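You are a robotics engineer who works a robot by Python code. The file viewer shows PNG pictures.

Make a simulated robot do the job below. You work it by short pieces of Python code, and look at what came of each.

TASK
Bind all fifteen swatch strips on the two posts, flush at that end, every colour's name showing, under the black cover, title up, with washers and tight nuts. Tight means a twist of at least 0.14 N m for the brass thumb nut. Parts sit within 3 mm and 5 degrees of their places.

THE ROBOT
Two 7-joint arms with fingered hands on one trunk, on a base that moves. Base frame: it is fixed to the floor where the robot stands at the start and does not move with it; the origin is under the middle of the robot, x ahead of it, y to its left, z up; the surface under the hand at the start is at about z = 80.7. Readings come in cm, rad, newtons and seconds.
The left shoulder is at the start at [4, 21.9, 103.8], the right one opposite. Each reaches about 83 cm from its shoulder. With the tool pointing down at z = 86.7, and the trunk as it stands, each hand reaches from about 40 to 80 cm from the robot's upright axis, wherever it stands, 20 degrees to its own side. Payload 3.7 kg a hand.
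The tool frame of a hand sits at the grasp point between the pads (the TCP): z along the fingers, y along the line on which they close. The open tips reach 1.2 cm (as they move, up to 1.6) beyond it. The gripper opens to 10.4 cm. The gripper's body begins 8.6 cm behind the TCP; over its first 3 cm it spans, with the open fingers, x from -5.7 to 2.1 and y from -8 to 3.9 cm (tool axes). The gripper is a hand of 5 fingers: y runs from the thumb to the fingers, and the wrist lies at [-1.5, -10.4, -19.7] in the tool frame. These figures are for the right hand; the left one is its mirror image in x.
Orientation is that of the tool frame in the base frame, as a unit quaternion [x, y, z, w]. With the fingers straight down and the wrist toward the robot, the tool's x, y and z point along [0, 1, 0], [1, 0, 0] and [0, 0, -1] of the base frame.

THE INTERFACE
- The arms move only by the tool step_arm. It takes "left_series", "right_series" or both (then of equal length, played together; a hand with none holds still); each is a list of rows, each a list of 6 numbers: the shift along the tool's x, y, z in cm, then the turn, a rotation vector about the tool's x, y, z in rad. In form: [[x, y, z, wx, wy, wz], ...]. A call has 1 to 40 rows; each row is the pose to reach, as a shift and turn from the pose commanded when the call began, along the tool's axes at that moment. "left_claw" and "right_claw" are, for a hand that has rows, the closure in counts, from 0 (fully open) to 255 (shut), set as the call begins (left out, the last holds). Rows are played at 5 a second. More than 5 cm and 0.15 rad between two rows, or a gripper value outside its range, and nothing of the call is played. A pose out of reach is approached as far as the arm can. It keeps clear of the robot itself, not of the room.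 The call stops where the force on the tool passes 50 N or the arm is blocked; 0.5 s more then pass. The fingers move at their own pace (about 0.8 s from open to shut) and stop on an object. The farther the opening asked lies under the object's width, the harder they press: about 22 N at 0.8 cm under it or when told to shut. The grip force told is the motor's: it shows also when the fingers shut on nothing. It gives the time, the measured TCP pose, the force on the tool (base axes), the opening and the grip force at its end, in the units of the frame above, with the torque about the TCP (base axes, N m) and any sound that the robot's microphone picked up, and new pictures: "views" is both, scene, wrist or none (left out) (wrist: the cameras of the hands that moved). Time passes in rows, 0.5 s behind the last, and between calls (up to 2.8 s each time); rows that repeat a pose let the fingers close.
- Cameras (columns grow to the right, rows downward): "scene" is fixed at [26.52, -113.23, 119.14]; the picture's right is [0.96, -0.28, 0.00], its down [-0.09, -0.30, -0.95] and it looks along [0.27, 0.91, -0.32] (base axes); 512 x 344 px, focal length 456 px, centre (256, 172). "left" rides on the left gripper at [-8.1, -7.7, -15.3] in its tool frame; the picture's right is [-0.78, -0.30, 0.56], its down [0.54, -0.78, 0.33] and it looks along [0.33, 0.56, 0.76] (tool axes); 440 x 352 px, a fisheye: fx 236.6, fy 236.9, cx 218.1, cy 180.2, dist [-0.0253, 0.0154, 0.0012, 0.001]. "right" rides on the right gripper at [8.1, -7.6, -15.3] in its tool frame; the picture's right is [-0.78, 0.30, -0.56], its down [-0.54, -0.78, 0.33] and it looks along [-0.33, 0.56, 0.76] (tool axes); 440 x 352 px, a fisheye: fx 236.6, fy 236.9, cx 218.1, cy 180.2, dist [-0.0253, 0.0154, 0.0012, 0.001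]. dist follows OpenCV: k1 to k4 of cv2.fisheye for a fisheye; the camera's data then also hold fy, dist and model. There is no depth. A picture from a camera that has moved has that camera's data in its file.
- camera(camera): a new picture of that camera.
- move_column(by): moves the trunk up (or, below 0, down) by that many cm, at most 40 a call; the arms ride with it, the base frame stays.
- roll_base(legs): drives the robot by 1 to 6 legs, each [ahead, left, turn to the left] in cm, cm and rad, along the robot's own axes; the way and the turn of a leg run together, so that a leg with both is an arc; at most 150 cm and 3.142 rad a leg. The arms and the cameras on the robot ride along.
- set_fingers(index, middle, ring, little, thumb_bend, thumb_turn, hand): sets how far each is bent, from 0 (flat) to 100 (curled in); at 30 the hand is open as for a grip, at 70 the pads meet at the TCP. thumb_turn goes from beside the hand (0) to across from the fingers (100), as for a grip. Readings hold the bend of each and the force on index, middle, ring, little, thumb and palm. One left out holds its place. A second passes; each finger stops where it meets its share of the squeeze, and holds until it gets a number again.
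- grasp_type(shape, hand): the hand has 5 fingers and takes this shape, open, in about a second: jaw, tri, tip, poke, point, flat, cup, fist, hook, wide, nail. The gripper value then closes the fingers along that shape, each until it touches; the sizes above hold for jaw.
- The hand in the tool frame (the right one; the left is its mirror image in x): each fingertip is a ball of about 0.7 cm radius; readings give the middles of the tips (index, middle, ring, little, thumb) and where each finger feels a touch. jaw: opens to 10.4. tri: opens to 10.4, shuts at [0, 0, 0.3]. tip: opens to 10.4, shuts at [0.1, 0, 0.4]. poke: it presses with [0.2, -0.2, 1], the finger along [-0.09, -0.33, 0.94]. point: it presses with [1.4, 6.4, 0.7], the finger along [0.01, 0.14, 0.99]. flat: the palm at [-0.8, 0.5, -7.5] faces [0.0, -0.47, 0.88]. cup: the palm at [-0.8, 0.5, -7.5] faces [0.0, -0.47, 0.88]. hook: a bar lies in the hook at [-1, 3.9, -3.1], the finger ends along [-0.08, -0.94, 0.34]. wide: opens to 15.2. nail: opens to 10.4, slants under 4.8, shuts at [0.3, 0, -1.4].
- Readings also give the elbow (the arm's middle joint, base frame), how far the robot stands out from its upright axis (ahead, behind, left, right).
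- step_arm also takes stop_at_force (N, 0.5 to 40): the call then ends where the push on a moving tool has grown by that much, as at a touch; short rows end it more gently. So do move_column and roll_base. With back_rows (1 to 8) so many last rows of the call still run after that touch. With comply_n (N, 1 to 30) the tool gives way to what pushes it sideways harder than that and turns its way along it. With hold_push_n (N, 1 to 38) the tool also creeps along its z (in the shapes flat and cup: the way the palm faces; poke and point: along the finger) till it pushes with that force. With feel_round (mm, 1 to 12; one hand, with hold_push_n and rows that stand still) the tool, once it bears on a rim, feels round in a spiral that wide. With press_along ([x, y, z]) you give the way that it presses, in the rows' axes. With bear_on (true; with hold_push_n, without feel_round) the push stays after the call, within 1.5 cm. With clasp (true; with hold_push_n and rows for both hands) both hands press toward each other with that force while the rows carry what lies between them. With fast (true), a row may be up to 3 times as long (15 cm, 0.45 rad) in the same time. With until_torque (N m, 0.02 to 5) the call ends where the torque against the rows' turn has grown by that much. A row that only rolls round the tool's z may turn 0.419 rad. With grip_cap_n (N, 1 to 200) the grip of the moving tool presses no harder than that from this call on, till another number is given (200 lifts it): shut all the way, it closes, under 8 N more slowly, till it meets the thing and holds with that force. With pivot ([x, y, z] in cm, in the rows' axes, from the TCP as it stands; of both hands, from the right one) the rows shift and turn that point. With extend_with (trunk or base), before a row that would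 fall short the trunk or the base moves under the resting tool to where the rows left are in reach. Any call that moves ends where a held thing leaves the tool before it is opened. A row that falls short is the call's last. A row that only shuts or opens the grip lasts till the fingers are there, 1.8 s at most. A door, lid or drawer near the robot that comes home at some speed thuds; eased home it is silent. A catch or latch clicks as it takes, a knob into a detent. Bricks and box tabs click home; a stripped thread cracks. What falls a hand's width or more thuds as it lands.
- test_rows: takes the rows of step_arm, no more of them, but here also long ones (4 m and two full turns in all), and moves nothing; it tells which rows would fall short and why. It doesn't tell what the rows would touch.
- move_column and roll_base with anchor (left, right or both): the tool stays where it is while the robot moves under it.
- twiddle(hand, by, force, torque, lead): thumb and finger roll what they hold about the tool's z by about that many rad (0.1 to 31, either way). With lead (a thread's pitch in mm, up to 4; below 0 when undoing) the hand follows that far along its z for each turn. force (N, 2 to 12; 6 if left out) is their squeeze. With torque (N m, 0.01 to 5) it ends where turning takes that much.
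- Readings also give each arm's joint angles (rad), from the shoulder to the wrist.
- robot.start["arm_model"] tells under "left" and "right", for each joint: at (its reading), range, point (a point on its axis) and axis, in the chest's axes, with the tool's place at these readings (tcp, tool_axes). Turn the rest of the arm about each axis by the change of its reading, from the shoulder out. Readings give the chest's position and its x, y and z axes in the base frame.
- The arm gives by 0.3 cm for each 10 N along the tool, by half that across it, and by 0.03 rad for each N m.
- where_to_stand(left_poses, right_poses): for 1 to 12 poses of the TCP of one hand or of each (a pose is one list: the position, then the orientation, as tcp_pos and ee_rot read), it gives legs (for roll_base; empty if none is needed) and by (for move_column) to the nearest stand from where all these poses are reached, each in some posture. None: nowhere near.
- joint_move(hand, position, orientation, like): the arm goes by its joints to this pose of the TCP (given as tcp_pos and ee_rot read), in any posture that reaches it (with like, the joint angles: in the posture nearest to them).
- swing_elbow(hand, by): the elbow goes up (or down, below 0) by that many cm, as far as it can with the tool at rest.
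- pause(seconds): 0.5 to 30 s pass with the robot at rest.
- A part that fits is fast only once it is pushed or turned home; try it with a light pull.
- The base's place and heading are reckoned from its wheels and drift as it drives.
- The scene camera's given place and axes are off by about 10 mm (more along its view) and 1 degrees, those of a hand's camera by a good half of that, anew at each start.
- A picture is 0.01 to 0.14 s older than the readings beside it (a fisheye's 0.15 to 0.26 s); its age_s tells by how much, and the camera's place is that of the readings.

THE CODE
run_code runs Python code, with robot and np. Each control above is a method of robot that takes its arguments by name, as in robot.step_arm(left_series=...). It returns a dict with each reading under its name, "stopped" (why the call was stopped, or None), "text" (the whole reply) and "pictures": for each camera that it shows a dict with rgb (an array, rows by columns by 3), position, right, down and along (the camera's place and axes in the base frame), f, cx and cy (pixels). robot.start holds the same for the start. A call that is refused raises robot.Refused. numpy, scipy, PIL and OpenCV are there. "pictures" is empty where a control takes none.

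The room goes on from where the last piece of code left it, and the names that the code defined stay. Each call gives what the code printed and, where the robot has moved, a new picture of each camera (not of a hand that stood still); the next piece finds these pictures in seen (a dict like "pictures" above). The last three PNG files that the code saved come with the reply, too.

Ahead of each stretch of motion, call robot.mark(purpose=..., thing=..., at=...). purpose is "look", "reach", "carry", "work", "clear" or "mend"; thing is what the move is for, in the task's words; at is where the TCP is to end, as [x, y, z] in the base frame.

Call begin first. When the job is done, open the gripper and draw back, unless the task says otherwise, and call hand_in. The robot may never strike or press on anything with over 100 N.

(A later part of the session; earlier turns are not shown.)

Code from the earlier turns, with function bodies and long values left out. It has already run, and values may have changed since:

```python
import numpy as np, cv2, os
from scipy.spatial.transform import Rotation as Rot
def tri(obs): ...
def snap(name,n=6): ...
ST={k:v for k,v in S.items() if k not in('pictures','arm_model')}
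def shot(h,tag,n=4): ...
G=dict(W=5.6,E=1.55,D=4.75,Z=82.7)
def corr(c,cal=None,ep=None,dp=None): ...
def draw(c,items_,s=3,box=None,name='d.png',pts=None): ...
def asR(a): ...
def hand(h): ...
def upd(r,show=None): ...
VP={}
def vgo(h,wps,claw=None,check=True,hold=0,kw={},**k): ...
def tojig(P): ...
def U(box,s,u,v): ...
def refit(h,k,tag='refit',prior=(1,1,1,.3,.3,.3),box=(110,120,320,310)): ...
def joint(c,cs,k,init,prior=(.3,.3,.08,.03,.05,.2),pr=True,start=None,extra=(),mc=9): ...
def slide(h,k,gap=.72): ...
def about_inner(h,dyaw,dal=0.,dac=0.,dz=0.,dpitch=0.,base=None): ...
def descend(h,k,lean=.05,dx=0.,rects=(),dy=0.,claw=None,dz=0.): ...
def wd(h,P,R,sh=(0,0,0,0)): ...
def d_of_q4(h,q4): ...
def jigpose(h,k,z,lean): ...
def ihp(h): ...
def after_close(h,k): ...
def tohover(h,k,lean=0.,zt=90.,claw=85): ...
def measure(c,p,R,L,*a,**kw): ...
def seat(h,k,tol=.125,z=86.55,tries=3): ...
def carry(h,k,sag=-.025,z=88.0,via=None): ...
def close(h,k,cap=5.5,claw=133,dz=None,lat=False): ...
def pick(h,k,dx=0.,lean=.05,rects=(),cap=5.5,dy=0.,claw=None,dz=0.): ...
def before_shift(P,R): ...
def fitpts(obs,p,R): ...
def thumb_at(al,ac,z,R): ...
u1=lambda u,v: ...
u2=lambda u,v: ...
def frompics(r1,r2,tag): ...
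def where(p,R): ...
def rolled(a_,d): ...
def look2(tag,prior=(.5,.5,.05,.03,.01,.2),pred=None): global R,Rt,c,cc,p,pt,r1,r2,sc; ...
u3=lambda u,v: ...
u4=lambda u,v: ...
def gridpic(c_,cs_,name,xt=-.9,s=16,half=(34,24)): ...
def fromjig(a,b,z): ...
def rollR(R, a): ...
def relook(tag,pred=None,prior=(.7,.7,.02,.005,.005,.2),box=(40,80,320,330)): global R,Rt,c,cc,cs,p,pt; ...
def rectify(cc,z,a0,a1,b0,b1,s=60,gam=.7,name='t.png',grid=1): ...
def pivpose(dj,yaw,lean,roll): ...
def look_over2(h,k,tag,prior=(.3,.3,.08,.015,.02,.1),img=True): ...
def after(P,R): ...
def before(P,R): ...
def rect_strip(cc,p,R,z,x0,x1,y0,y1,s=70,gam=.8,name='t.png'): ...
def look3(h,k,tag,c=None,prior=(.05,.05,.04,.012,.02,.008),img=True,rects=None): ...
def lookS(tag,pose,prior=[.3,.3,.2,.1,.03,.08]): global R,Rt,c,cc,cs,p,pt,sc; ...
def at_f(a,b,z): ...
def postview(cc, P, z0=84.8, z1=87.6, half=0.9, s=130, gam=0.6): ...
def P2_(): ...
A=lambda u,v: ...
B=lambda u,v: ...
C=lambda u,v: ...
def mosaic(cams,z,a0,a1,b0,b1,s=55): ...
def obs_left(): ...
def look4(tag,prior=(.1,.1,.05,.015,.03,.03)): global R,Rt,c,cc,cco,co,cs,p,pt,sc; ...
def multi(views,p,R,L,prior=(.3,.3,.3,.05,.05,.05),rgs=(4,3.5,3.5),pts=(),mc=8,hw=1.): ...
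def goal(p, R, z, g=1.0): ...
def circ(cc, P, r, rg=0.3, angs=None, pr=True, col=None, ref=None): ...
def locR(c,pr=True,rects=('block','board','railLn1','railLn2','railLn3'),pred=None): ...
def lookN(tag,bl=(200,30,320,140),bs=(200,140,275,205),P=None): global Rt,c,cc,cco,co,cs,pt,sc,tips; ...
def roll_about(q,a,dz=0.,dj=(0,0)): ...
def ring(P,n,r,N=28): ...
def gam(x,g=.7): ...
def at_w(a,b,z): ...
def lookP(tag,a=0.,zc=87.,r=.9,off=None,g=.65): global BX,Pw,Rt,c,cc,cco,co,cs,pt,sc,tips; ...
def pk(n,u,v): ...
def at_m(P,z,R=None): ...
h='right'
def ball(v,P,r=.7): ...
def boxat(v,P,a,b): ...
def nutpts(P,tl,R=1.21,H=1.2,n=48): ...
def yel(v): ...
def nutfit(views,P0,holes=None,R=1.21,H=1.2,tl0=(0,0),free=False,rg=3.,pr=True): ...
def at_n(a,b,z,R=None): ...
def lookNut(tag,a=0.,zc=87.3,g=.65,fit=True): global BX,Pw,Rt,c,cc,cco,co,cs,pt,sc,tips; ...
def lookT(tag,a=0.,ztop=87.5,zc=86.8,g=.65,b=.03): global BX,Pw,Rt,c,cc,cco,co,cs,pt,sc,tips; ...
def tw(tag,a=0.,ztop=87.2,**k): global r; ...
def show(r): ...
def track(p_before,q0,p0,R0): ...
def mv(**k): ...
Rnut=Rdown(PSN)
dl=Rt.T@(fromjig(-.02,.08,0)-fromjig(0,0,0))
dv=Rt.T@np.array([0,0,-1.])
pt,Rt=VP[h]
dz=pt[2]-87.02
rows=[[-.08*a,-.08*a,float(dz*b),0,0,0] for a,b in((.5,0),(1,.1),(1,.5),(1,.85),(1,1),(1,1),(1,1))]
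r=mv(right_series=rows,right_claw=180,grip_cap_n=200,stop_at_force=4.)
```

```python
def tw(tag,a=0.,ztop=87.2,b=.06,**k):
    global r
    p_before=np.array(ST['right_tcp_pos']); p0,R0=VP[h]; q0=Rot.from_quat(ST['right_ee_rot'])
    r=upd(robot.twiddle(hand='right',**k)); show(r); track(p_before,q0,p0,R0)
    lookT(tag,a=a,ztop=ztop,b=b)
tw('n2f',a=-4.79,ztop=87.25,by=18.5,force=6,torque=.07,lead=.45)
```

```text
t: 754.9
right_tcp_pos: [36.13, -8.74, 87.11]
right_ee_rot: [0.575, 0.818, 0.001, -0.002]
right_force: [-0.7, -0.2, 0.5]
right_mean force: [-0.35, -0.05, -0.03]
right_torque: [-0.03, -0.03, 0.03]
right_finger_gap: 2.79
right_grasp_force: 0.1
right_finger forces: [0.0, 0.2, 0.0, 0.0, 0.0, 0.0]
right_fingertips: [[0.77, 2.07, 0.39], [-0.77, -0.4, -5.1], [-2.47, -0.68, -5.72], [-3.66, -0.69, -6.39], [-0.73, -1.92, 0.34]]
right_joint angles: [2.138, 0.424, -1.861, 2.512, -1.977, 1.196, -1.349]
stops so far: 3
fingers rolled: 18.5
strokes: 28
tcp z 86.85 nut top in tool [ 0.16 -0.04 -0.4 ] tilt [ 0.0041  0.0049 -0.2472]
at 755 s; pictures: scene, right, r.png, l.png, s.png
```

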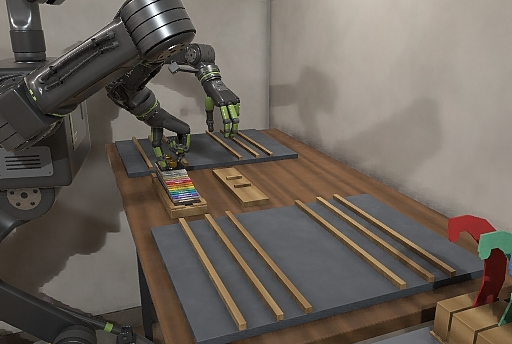

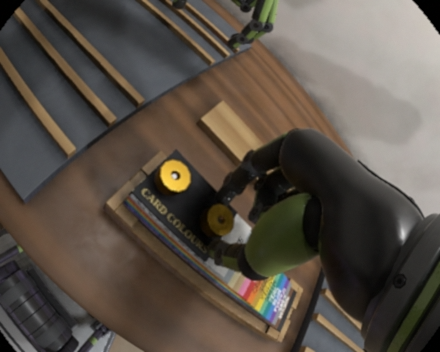

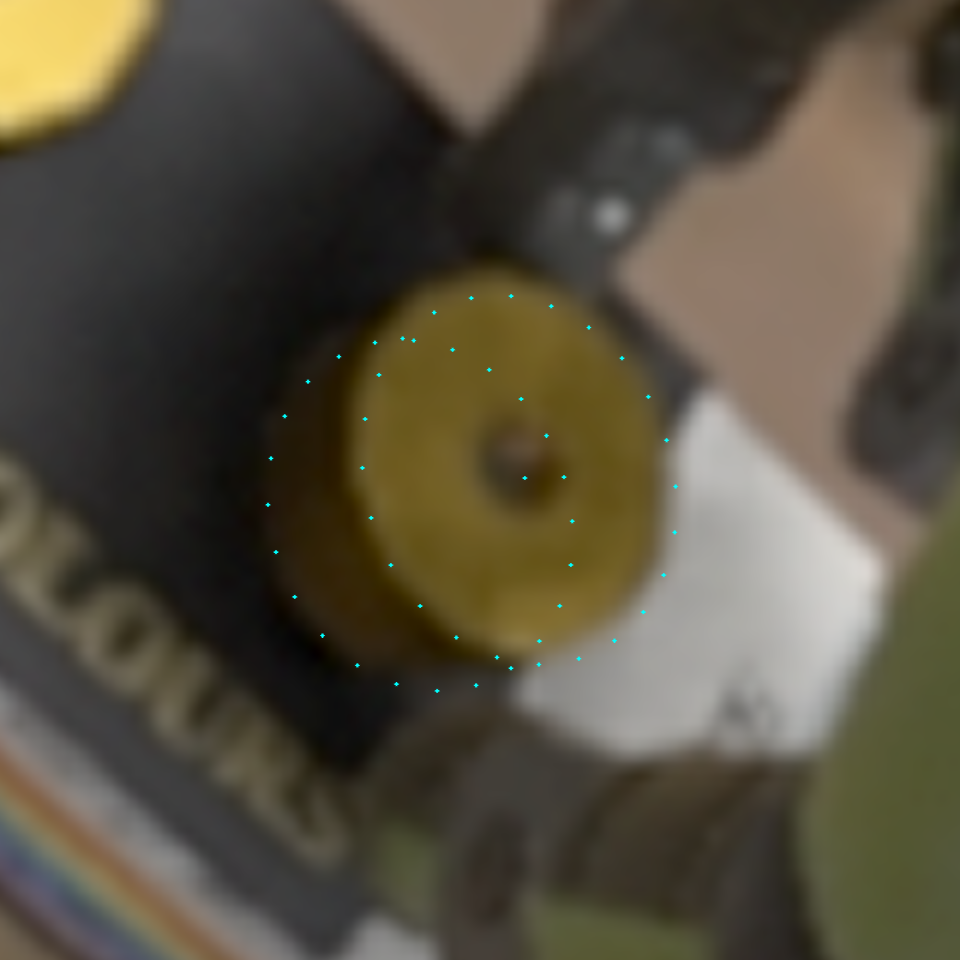

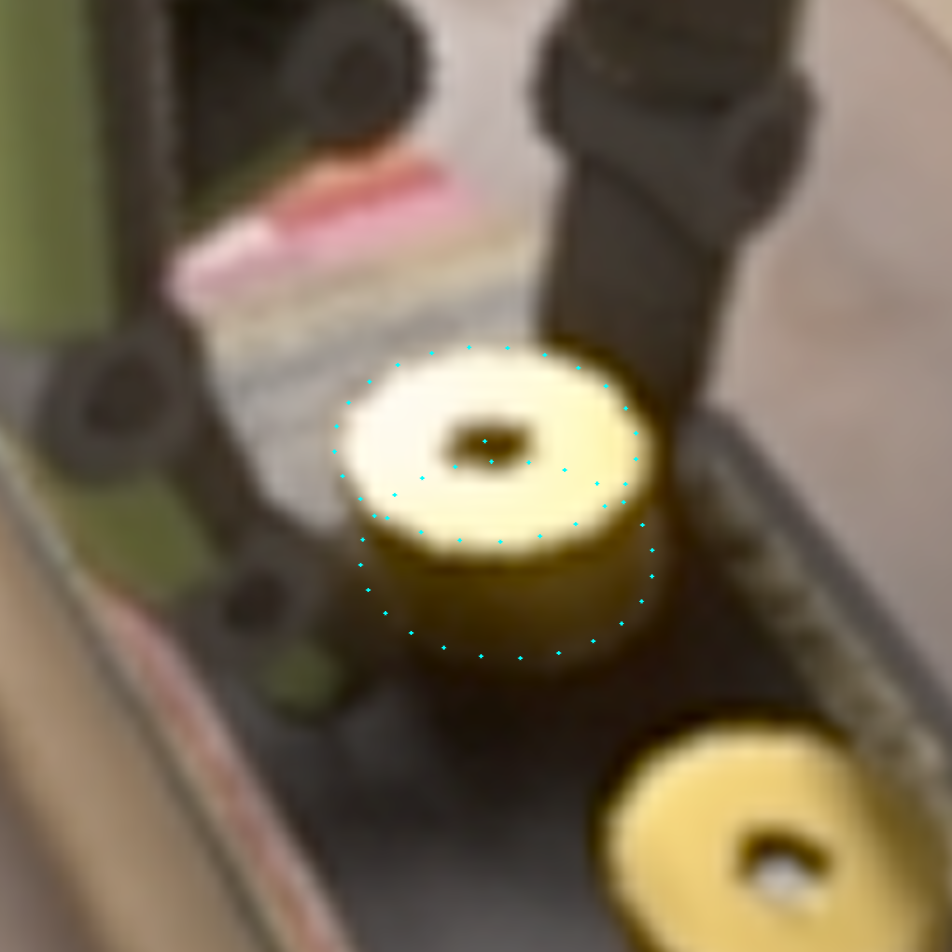

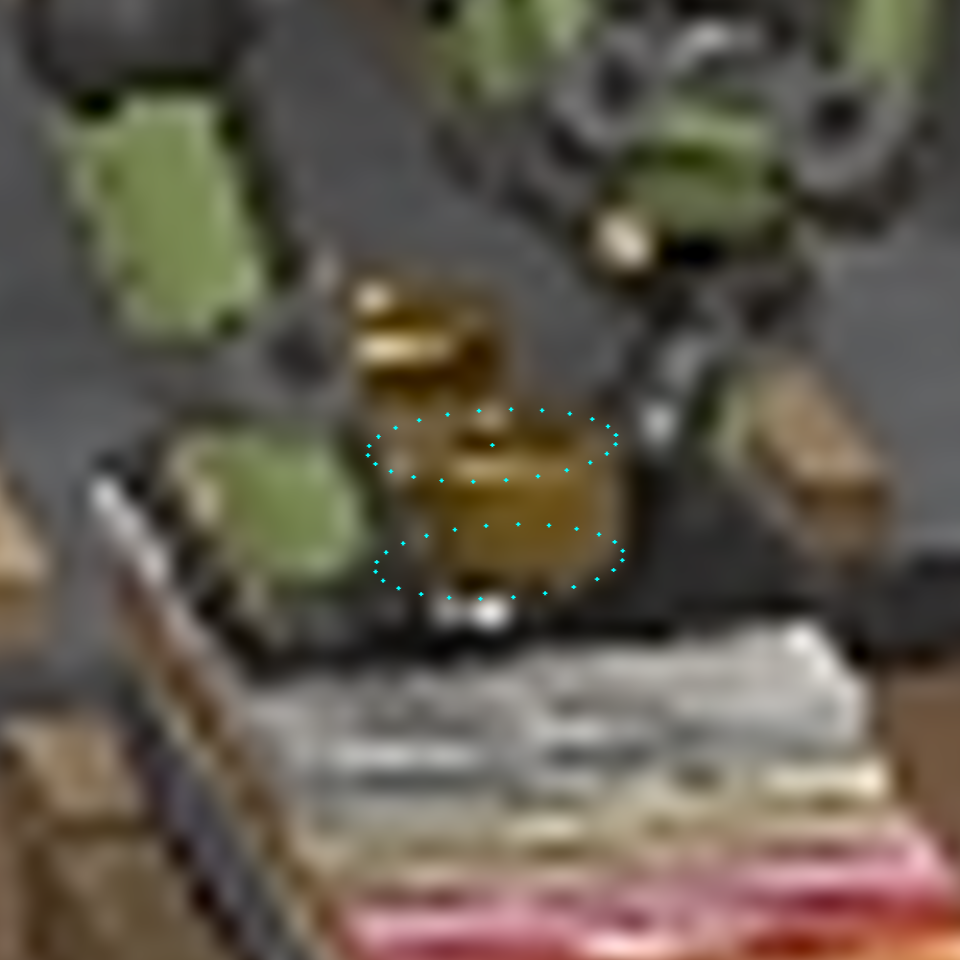

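```python
tw('n2g',a=-4.79,ztop=87.1,by=17,force=6,torque=.07,lead=.15)
```

```text
STOPPED: the twist at the wrist rose to the torque asked for
t: 768.3
right_tcp_pos: [36.13, -8.73, 87.11]
right_ee_rot: [0.575, 0.818, 0.001, -0.002]
right_force: [0.4, 0.9, 0.3]
right_mean force: [-0.81, -0.59, 0.0]
right_torque: [-0.04, 0.01, -0.02]
right_finger_gap: 2.91
right_grasp_force: 0.1
right_finger forces: [0.0, 0.1, 0.0, 0.0, 0.0, 0.0]
right_fingertips: [[-0.01, 2.18, 0.33], [-0.84, -0.33, -4.81], [-2.49, -0.71, -5.59], [-3.79, -0.71, -6.32], [0.14, -2.07, 0.32]]
right_joint angles: [2.138, 0.424, -1.861, 2.512, -1.977, 1.196, -1.349]
stops so far: 3
fingers rolled: 3.421
strokes: 5
stopped: the twist at the wrist rose to the torque asked for
tcp z 86.85 nut top in tool [ 0.13 -0.06 -0.25] tilt [ 0.0037  0.0048 -0.2483]
at 768 s; pictures: scene, r.png, l.png, s.png
```

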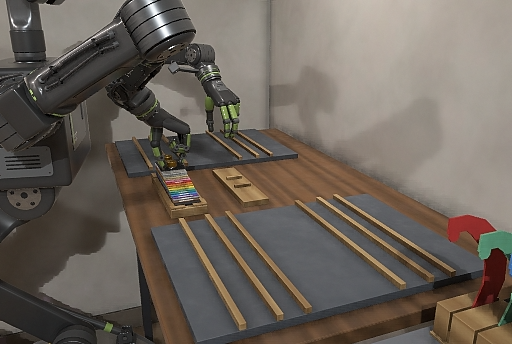

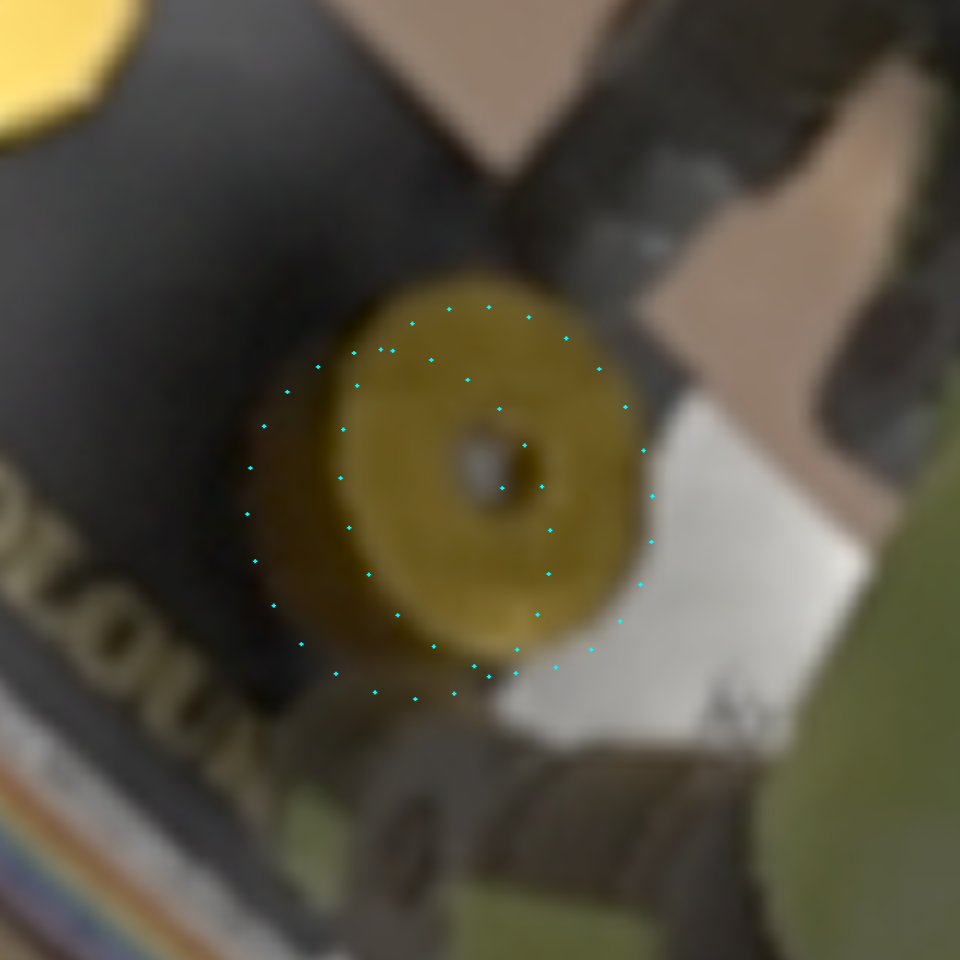

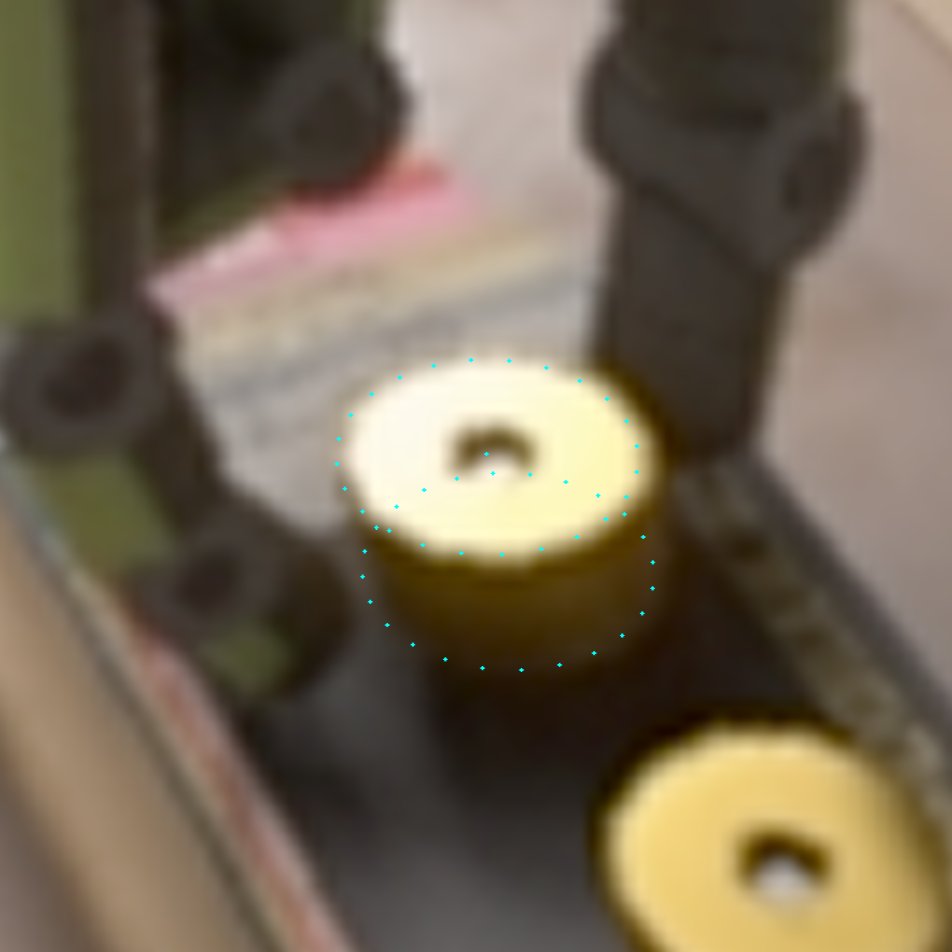

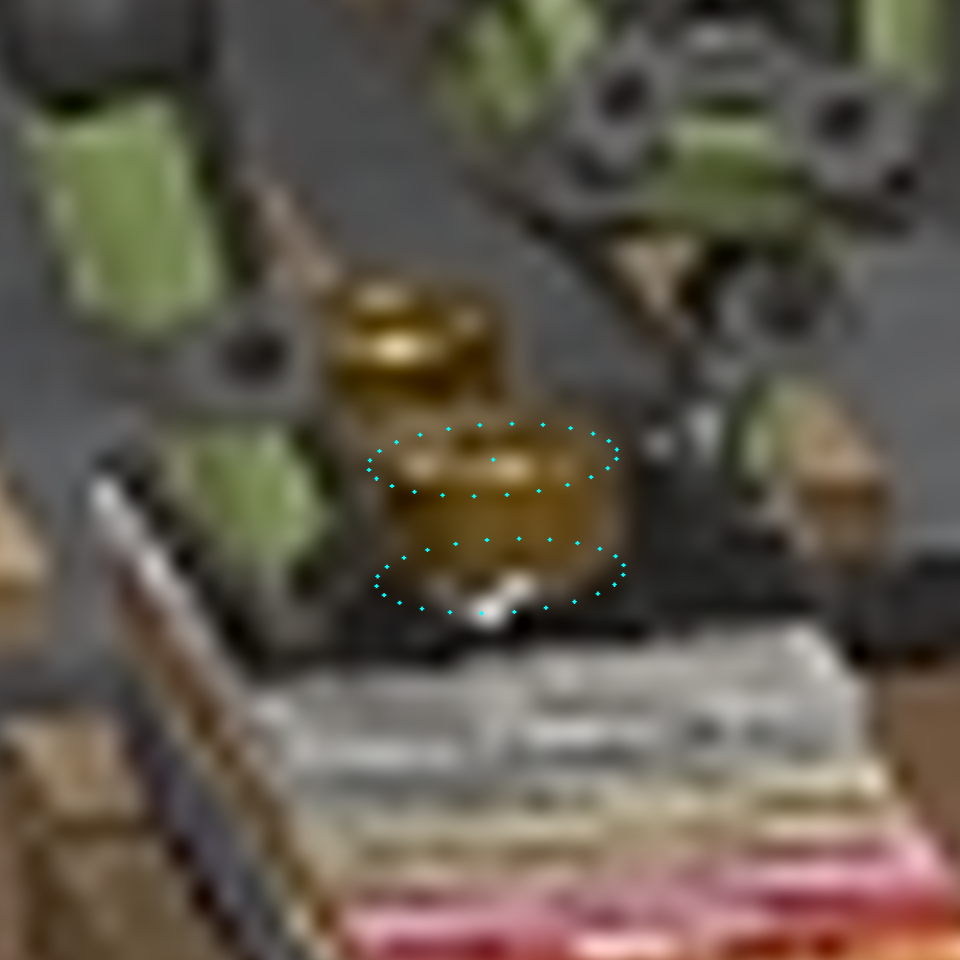

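```python
r=mv(right_series=[[0,0,.04,0,0,0]]*2,right_claw=255,grip_cap_n=20)
ff=ST['right_finger forces']
if ff[0]>3 and ff[4]>3:
    rows=[[0,0,0,0,0,0]]*2+[[0,0,0,0,0,.07*(i+1)] for i in range(18)]
    print(robot.test_rows(right_series=rows)['text'][:200])
    r=mv(right_series=rows,right_claw=255,grip_cap_n=20,until_torque=.2,pivot=[.05,0,0])
```

```text
t: 769.4
right_tcp_pos: [36.29, -8.88, 86.9]
right_ee_rot: [0.575, 0.818, 0.0, -0.002]
right_force: [1.3, -1.7, 0.6]
right_torque: [-0.03, 0.0, -0.01]
right_finger_gap: 2.0
right_grasp_force: 13.9
right_finger forces: [10.4, 0.0, 0.1, 0.0, 9.8, 0.0]
right_fingertips: [[0.01, 1.6, 0.42], [-0.77, -0.45, -5.16], [-2.45, -0.7, -5.82], [-3.52, -0.72, -6.51], [-0.02, -1.61, 0.36]]
right_touch: [[0.23, 1.19, 0.44], -, -, -, [0.19, -1.23, 0.29]]
right_joint angles: [2.136, 0.424, -1.862, 2.513, -1.981, 1.197, -1.347]
right joints allow a turn about the tool's z of: [6.283, -0.873]
stops so far: 3
turned [ 0.002 -0.001  0.   ]
every row is in reach
right fingertips at the last pose, as now bent (base frame): [[37.2, -10.2, 86.6], [35.3, -9.1, 92.1], [33.8, -9.9, 92.9], [32.9, -10.5, 93.5], [35.2, -7.5, 86.7]]
STOPPED: stopped in row 19 (right hand): the held thing left the tool; the commanded pose is now the measured one
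  >> stopped in row 19 (right hand): the held thing left the tool; the commanded pose is now the measured one
t: 774.5
right_tcp_pos: [36.4, -9.78, 87.48]
right_ee_rot: [0.913, 0.408, 0.003, 0.008]
right_force: [5.1, -13.4, 7.1]
right_torque: [-0.34, 0.06, -0.13]
right_finger_gap: 0.3
right_grasp_force: 19.7
right_finger forces: [0.1, 0.0, 0.1, 0.0, 0.0, 0.0]
right_fingertips: [[0.37, -0.55, -0.22], [-0.91, -0.15, -5.91], [-2.49, -0.34, -6.58], [-3.68, -0.51, -7.11], [-0.38, 0.88, -0.51]]
right_joint angles: [2.178, 0.047, -1.806, 2.248, -1.461, 1.665, -0.421]
right joints allow a turn about the tool's z of: [4.887, -0.873]
stops so far: 3
stopped in row 19 (right hand): the held thing left the tool; the commanded pose is now the measured one
turned [-0.019 -0.012  1.076]
at 775 s; pictures: scene, right
```

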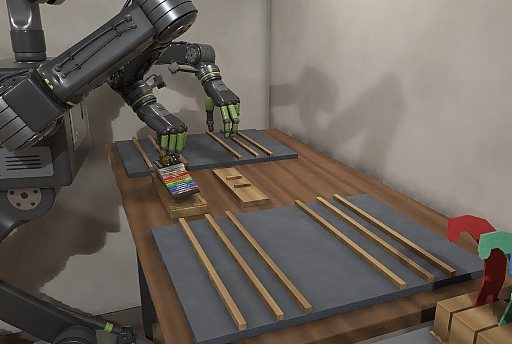

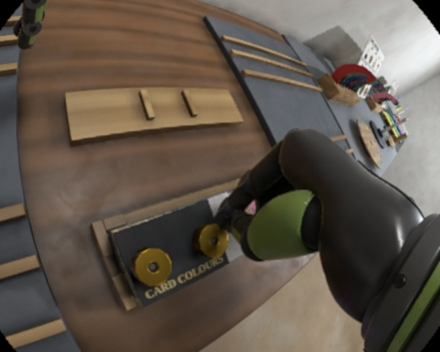

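```python
c=shot(h,'n2h',n=8); cs=snap('scene',8); cs['h']='scene'; cs['cx']+=.22; sc=corr(cs); co,cco=obs_left(); cc=locR(c,pred=VP[h]); pt,Rt=VP[h]
print(np.round(tojig(pt),2)); print(r['text'][-700:])
draw(gam(cc,.7),[],s=4,box=(70,130,320,330),name='r.png'); draw(gam(cco,.7),[],s=6,box=boxat(cco,fromjig(-5,0,85),85,80),name='l.png'); draw(gam(sc,.8),[],s=10,box=(135,125,230,230),name='s.png')
```

```text
loc [-0.159  0.094 -0.261 -0.001 -0.002 -0.004] {} {'block': [(0, 24, -0.2), (1, 8, -1.4)], 'board': [(0, 57, 0.2), (1, 51, 0.3), (3, 16, -0.0)], 'railLn1': [(1, 6, -0.5)], 'railLn2': [(0, 7, -0.1)], 'railLn3': [(0, 4, 0.1)]} [0.015 0.055 0.029 0.001 0.001 0.001]
[-6.   -0.21 87.19]
0.1, 0.0, 0.0, 0.0]
right_fingertips: [[0.37, -0.55, -0.22], [-0.91, -0.15, -5.91], [-2.49, -0.34, -6.58], [-3.68, -0.51, -7.11], [-0.38, 0.88, -0.51]]
right_joint angles: [2.178, 0.047, -1.806, 2.248, -1.461, 1.665, -0.421]
right_elbow: [34.81, -28.73, 120.86]
right joints allow a turn about the tool's z of: [4.887, -0.873]
trunk travel left (down, up): [-26.6, 20.5]
robot x, y, heading: [6.34, -4.52, -0.089]
stands out: [50.3, 41.2, 55.8, 28.9]
chest position: [6.52, -4.51, 102.8]
chest axes: [[0.9956, -0.0938, -0.0015], [0.0938, 0.9956, -0.0001], [0.0015, -0.0001, 1.0]]
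stops so far: 3
stopped in row 19 (right hand): the held thing left the tool; the commanded pose is now the measured one
at 776 s; pictures: r.png, l.png, s.png
```

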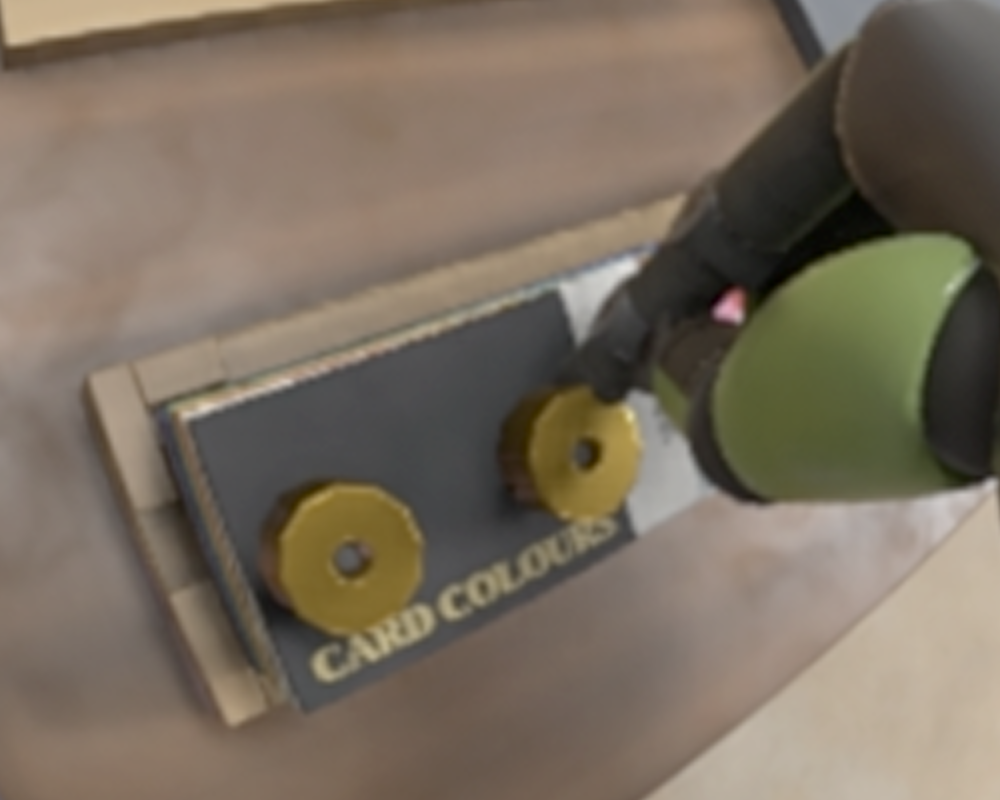

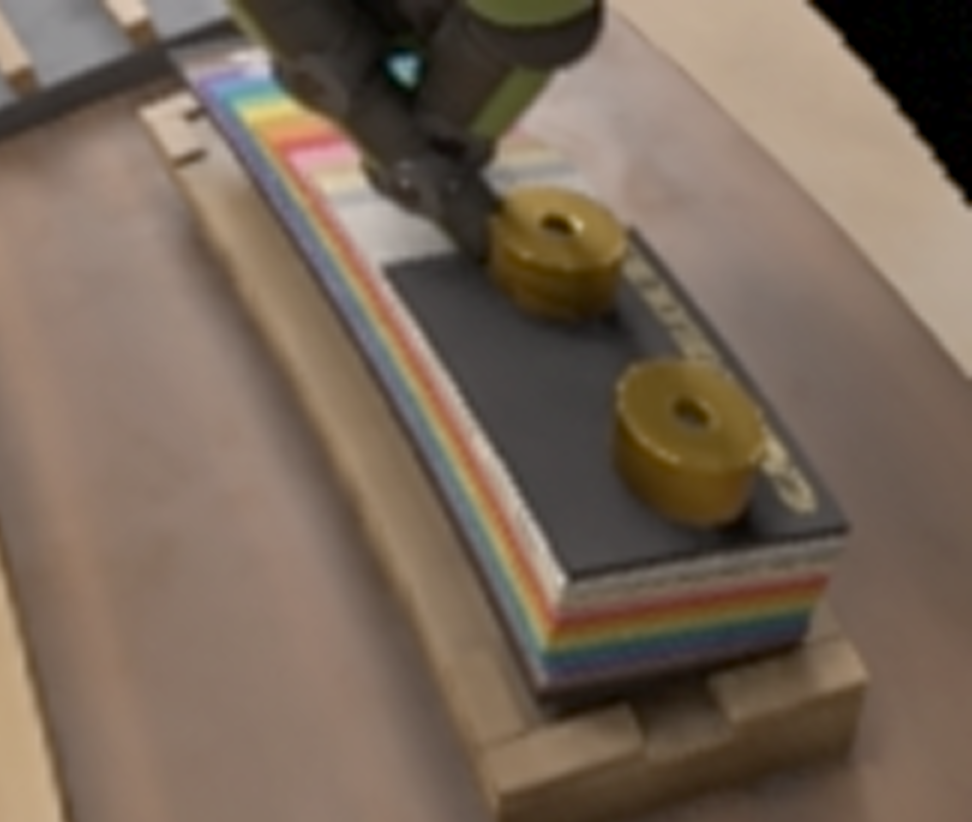

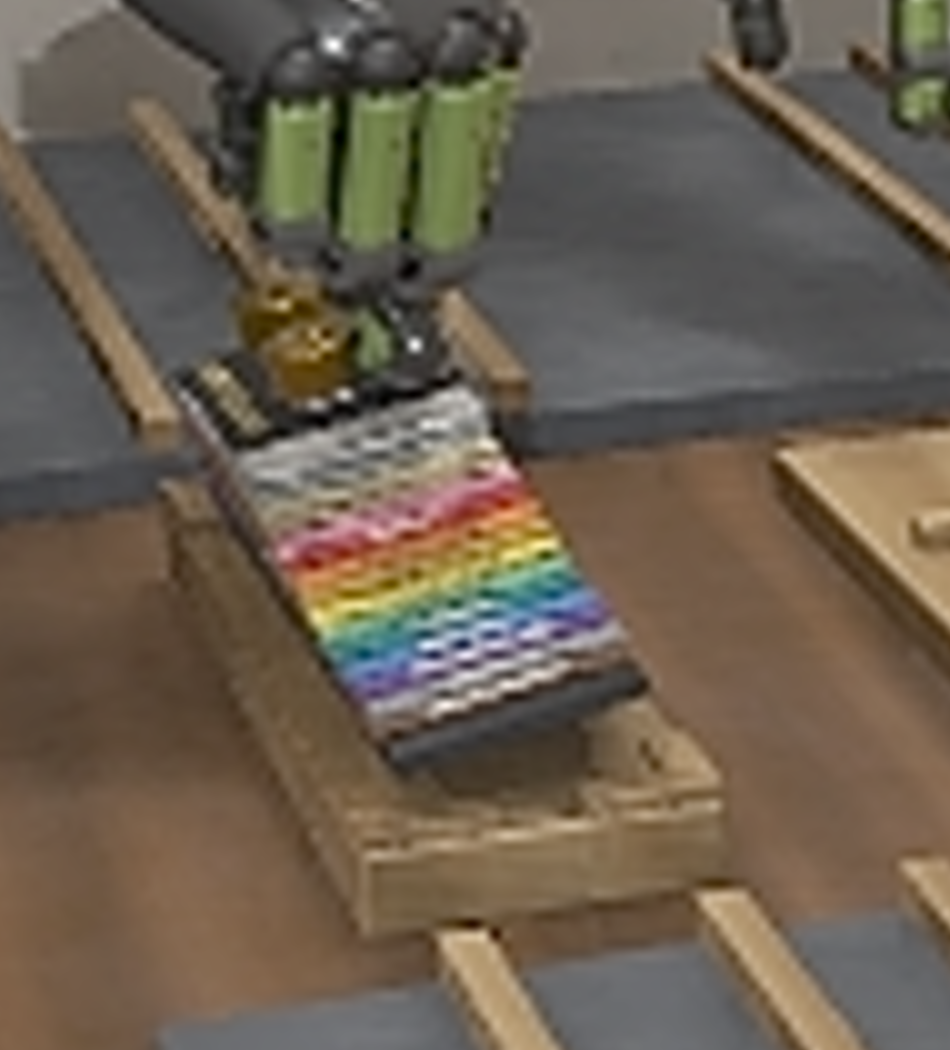

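```python
old=cs['rgb'].copy()
r=upd(robot.pause(seconds=.5)); print(r['text'])
c=shot(h,'n2i',n=8); cs=snap('scene',8); cs['h']='scene'; cs['cx']+=.22; sc=corr(cs); co,cco=obs_left(); cc=locR(c,pred=VP[h]); pt,Rt=VP[h]
draw(gam(cc,.7),[],s=4,box=(70,130,320,330),name='r.png'); draw(gam(cco,.7),[],s=2.4,box=(0,0,440,352),name='l.png'); draw(gam(sc,.8),[],s=4,box=(20,0,280,240),name='s.png')
```

```text
t: 776.2
left_tcp_pos: [51.53, 8.53, 89.46]
left_ee_rot: [0.978, 0.21, -0.001, 0.0]
left_force: [0.2, 0.3, -0.2]
left_mean force: [0.03, 0.12, -0.23]
left_torque: [0.02, 0.04, 0.01]
left_finger_gap: 6.68
left_grasp_force: 0.0
left_shape: tri
left_bend: [44.0, 43.0, 95.0, 96.0, 46.0, 99.0]
left_finger forces: [0.0, 0.0, 0.0, 0.1, 0.0, 0.0]
left_fingertips: [[-0.72, 4.1, 0.44], [0.89, 4.22, 0.46], [2.57, -0.72, -5.55], [3.58, -0.82, -6.21], [0.02, -4.29, 0.35]]
left_joint angles: [1.929, 1.066, -1.792, 1.988, 1.874, -0.951, -0.185]
left_elbow: [31.06, 42.0, 108.6]
right_tcp_pos: [36.45, -9.75, 87.48]
right_ee_rot: [0.913, 0.407, 0.003, 0.008]
right_force: [5.3, -10.4, 4.7]
right_mean force: [5.17, -10.3, 4.49]
right_torque: [0.03, 0.04, 0.01]
right_finger_gap: 0.0
right_grasp_force: 20.1
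right_shape: tip
right_bend: [74.0, 100.0, 100.0, 100.0, 79.0, 100.0]
right_finger forces: [15.2, 0.0, 0.0, 0.0, 0.1, 0.0]
right_fingertips: [[0.38, -0.73, 0.0], [-0.76, -0.21, -5.92], [-2.49, -0.34, -6.58], [-3.68, -0.51, -7.11], [-0.44, 1.29, -0.61]]
right_touch: [[0.38, -0.65, -0.01], -, -, -, -]
right_joint angles: [2.178, 0.047, -1.806, 2.248, -1.463, 1.665, -0.419]
right_elbow: [34.77, -28.83, 120.79]
trunk travel left (down, up): [-26.6, 20.5]
robot x, y, heading: [6.35, -4.53, -0.089]
stands out: [50.3, 41.2, 55.7, 28.9]
chest position: [6.56, -4.55, 102.8]
chest axes: [[0.9956, -0.0941, -0.0019], [0.0941, 0.9956, 0.0002], [0.0019, -0.0004, 1.0]]
stops so far: 3
loc [-0.169  0.085 -0.278 -0.002 -0.004 -0.004] {} {'block': [(0, 24, -0.2), (1, 8, -1.2)], 'board': [(0, 57, 0.1), (1, 51, 0.3), (3, 16, -0.0)], 'railLn1': [(1, 6, -0.2)], 'railLn2': [(0, 7, -0.1)], 'railLn3': [(0, 4, 0.2)]} [0.015 0.055 0.029 0.001 0.001 0.001]
at 776 s; pictures: scene, r.png, l.png, s.png
```

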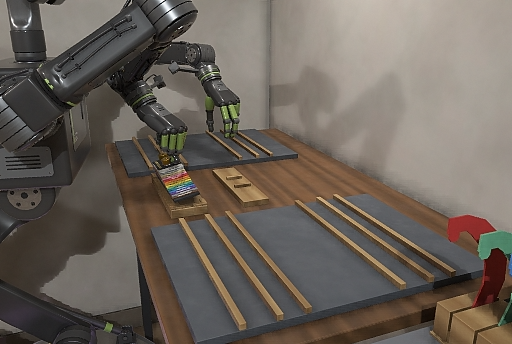

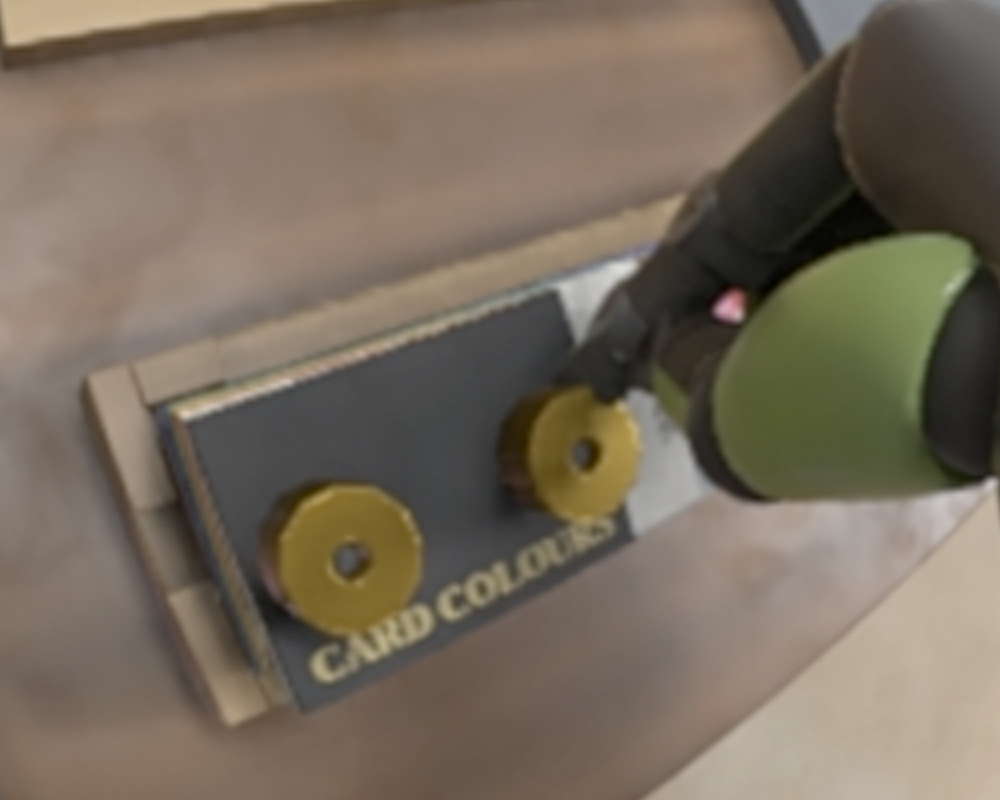

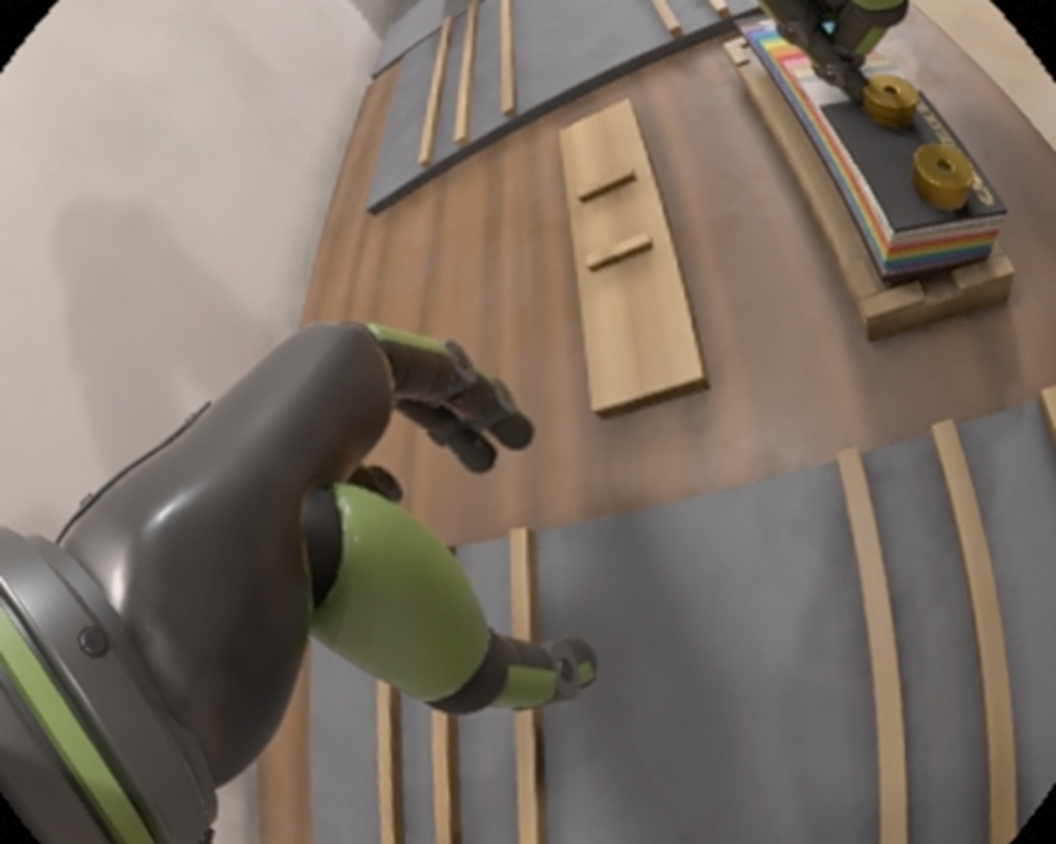

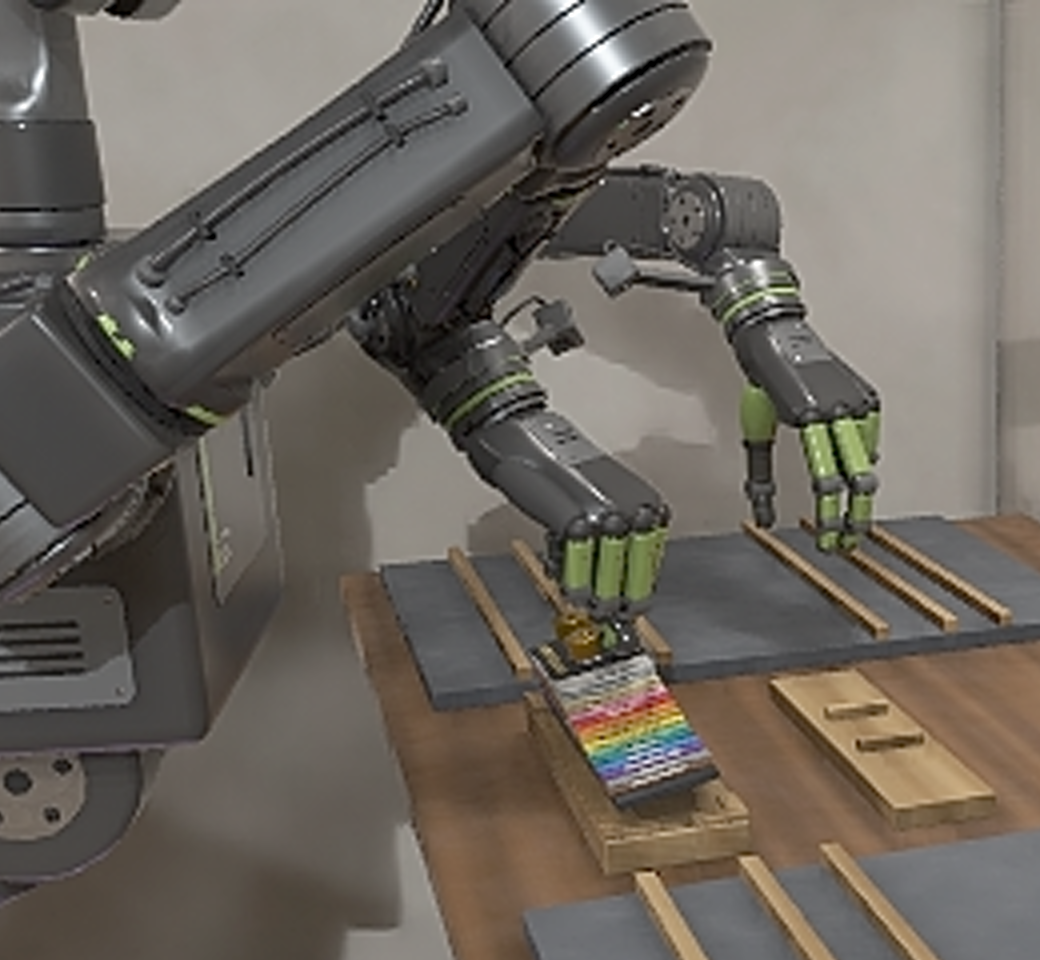

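```python
bR=(70,130,320,330); bL=boxat(cco,fromjig(-5,0,85),85,80)
Q={}
for nm,a,b in(('hole far',(187,421),(567,583)),('hole near',(302,714),(850,528)),('tail far',(556,290),(384,265)),('tail near',(637,538),(635,228)),('nutO',(349,563),(692,411)),('nutI',(585,454),(558,225))):
    P,res=tri([(cc,U(bR,4,*a)),(cco,U(bL,6,*b))]); Q[nm]=tojig(P); print(nm,np.round(tojig(P),2),res)
print(G)
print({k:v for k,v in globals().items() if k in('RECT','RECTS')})
print('index',np.round(tojig(pt+Rt@np.array([.38,-.73,0])),2),'thumb',np.round(tojig(pt+Rt@np.array([-.44,1.29,-.61])),2))
f=np.array([5.17,-10.3,4.49]); print('force jig',np.round(tojig(fromjig(0,0,0)+f),2))
```

```text
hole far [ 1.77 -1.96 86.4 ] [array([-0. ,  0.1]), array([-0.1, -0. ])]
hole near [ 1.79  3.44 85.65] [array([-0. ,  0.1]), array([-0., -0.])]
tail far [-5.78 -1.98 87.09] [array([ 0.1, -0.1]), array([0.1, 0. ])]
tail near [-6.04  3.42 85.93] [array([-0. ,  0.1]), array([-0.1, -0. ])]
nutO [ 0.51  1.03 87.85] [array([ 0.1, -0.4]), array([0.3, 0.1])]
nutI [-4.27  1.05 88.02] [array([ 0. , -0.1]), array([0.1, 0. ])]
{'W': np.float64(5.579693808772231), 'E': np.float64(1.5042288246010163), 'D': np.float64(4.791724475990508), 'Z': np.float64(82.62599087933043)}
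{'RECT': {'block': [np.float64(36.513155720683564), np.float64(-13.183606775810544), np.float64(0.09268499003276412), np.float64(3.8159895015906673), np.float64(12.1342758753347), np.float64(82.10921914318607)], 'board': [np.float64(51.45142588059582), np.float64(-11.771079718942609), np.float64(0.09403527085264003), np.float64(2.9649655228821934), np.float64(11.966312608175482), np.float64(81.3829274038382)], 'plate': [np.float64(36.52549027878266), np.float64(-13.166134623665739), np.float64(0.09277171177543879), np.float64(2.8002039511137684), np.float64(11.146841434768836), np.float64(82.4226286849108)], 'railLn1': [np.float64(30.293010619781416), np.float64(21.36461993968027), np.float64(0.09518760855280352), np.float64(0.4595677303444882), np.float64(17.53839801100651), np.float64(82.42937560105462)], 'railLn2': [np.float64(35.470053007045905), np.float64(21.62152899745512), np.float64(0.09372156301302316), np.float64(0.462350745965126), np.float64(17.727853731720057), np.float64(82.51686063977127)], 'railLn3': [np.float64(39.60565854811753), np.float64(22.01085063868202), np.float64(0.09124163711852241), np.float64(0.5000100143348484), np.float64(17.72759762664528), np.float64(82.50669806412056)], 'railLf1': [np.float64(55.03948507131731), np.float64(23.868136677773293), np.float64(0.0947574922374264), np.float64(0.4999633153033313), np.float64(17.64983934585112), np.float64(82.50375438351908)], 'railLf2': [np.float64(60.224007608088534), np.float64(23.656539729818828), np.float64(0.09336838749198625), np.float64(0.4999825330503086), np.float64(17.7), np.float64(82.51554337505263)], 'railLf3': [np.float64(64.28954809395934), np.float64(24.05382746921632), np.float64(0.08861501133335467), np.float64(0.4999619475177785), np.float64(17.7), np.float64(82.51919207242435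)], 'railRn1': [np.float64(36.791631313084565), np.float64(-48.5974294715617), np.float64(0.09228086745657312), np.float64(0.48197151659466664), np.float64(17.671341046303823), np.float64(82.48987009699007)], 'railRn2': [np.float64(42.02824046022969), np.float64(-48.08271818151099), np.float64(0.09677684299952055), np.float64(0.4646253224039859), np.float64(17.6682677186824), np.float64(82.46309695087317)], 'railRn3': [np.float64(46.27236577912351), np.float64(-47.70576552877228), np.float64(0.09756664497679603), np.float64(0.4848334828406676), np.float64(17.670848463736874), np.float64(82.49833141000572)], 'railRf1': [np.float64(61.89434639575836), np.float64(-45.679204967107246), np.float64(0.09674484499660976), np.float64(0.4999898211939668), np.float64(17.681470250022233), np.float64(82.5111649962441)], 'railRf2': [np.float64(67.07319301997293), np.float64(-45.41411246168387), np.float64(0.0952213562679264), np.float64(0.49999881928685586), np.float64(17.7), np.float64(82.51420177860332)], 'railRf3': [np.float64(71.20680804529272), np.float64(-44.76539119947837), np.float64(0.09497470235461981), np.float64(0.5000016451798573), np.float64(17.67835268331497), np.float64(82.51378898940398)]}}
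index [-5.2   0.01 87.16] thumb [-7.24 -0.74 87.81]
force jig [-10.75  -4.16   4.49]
at 776 s; pictures: none, as the robot has not moved
```

```python
pt,Rt=VP[h]
d=fromjig(-.6,-.8,0)-fromjig(0,0,0)
robot.mark(purpose='mend',thing='swatch book',at=[float(x) for x in pt+d*2.4+[0,0,-.4]])
rows=[[float(x) for x in np.r_[Rt.T@(d*s+np.array([0,0,-.4*min(1,s/1.4)])),0,0,0]] for s in np.arange(1,17)*.15]
rows+=[rows[-1]]*3
r=mv(right_series=rows)
c=shot(h,'n2j',n=8); cs=snap('scene',8); cs['h']='scene'; cs['cx']+=.22; sc=corr(cs); co,cco=obs_left(); cc=locR(c,pred=VP[h]); pt,Rt=VP[h]
draw(gam(cc,.7),[],s=4,box=bR,name='r.png'); draw(gam(cco,.7),[],s=6,box=bL,name='l.png'); draw(gam(sc,.8),[],s=10,box=(135,125,230,230),name='s.png')
```

```text
t: 780.5
right_tcp_pos: [38.44, -10.8, 86.95]
right_ee_rot: [0.913, 0.409, 0.002, 0.006]
right_force: [0.0, 0.5, -0.6]
right_mean force: [0.12, -0.12, -0.02]
right_torque: [0.01, -0.04, 0.02]
right_finger_gap: 0.0
right_grasp_force: 20.1
right_finger forces: [0.0, 0.0, 0.0, 0.0, 0.0, 0.1]
right_fingertips: [[0.5, -1.27, -0.29], [-0.92, -0.22, -5.58], [-2.57, -0.54, -6.44], [-3.72, -0.54, -6.94], [-0.58, 0.8, -0.24]]
right_joint angles: [2.155, 0.098, -1.855, 2.232, -1.527, 1.642, -0.48]
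right joints allow a turn about the tool's z of: [4.363, -1.92]
stops so far: 3
turned [ 0.004 -0.    -0.004]
loc [-0.131  0.052 -0.154 -0.002 -0.001 -0.003] {} {'block': [(0, 26, -0.1), (1, 9, 4.9)], 'board': [(0, 57, 0.1), (1, 43, 0.1), (3, 16, -0.1)], 'railLn2': [(0, 6, 0.0), (1, 7, -0.5)]} [0.014 0.053 0.034 0.001 0.002 0.001]
at 780 s; pictures: scene, right, r.png, l.png, s.png
```

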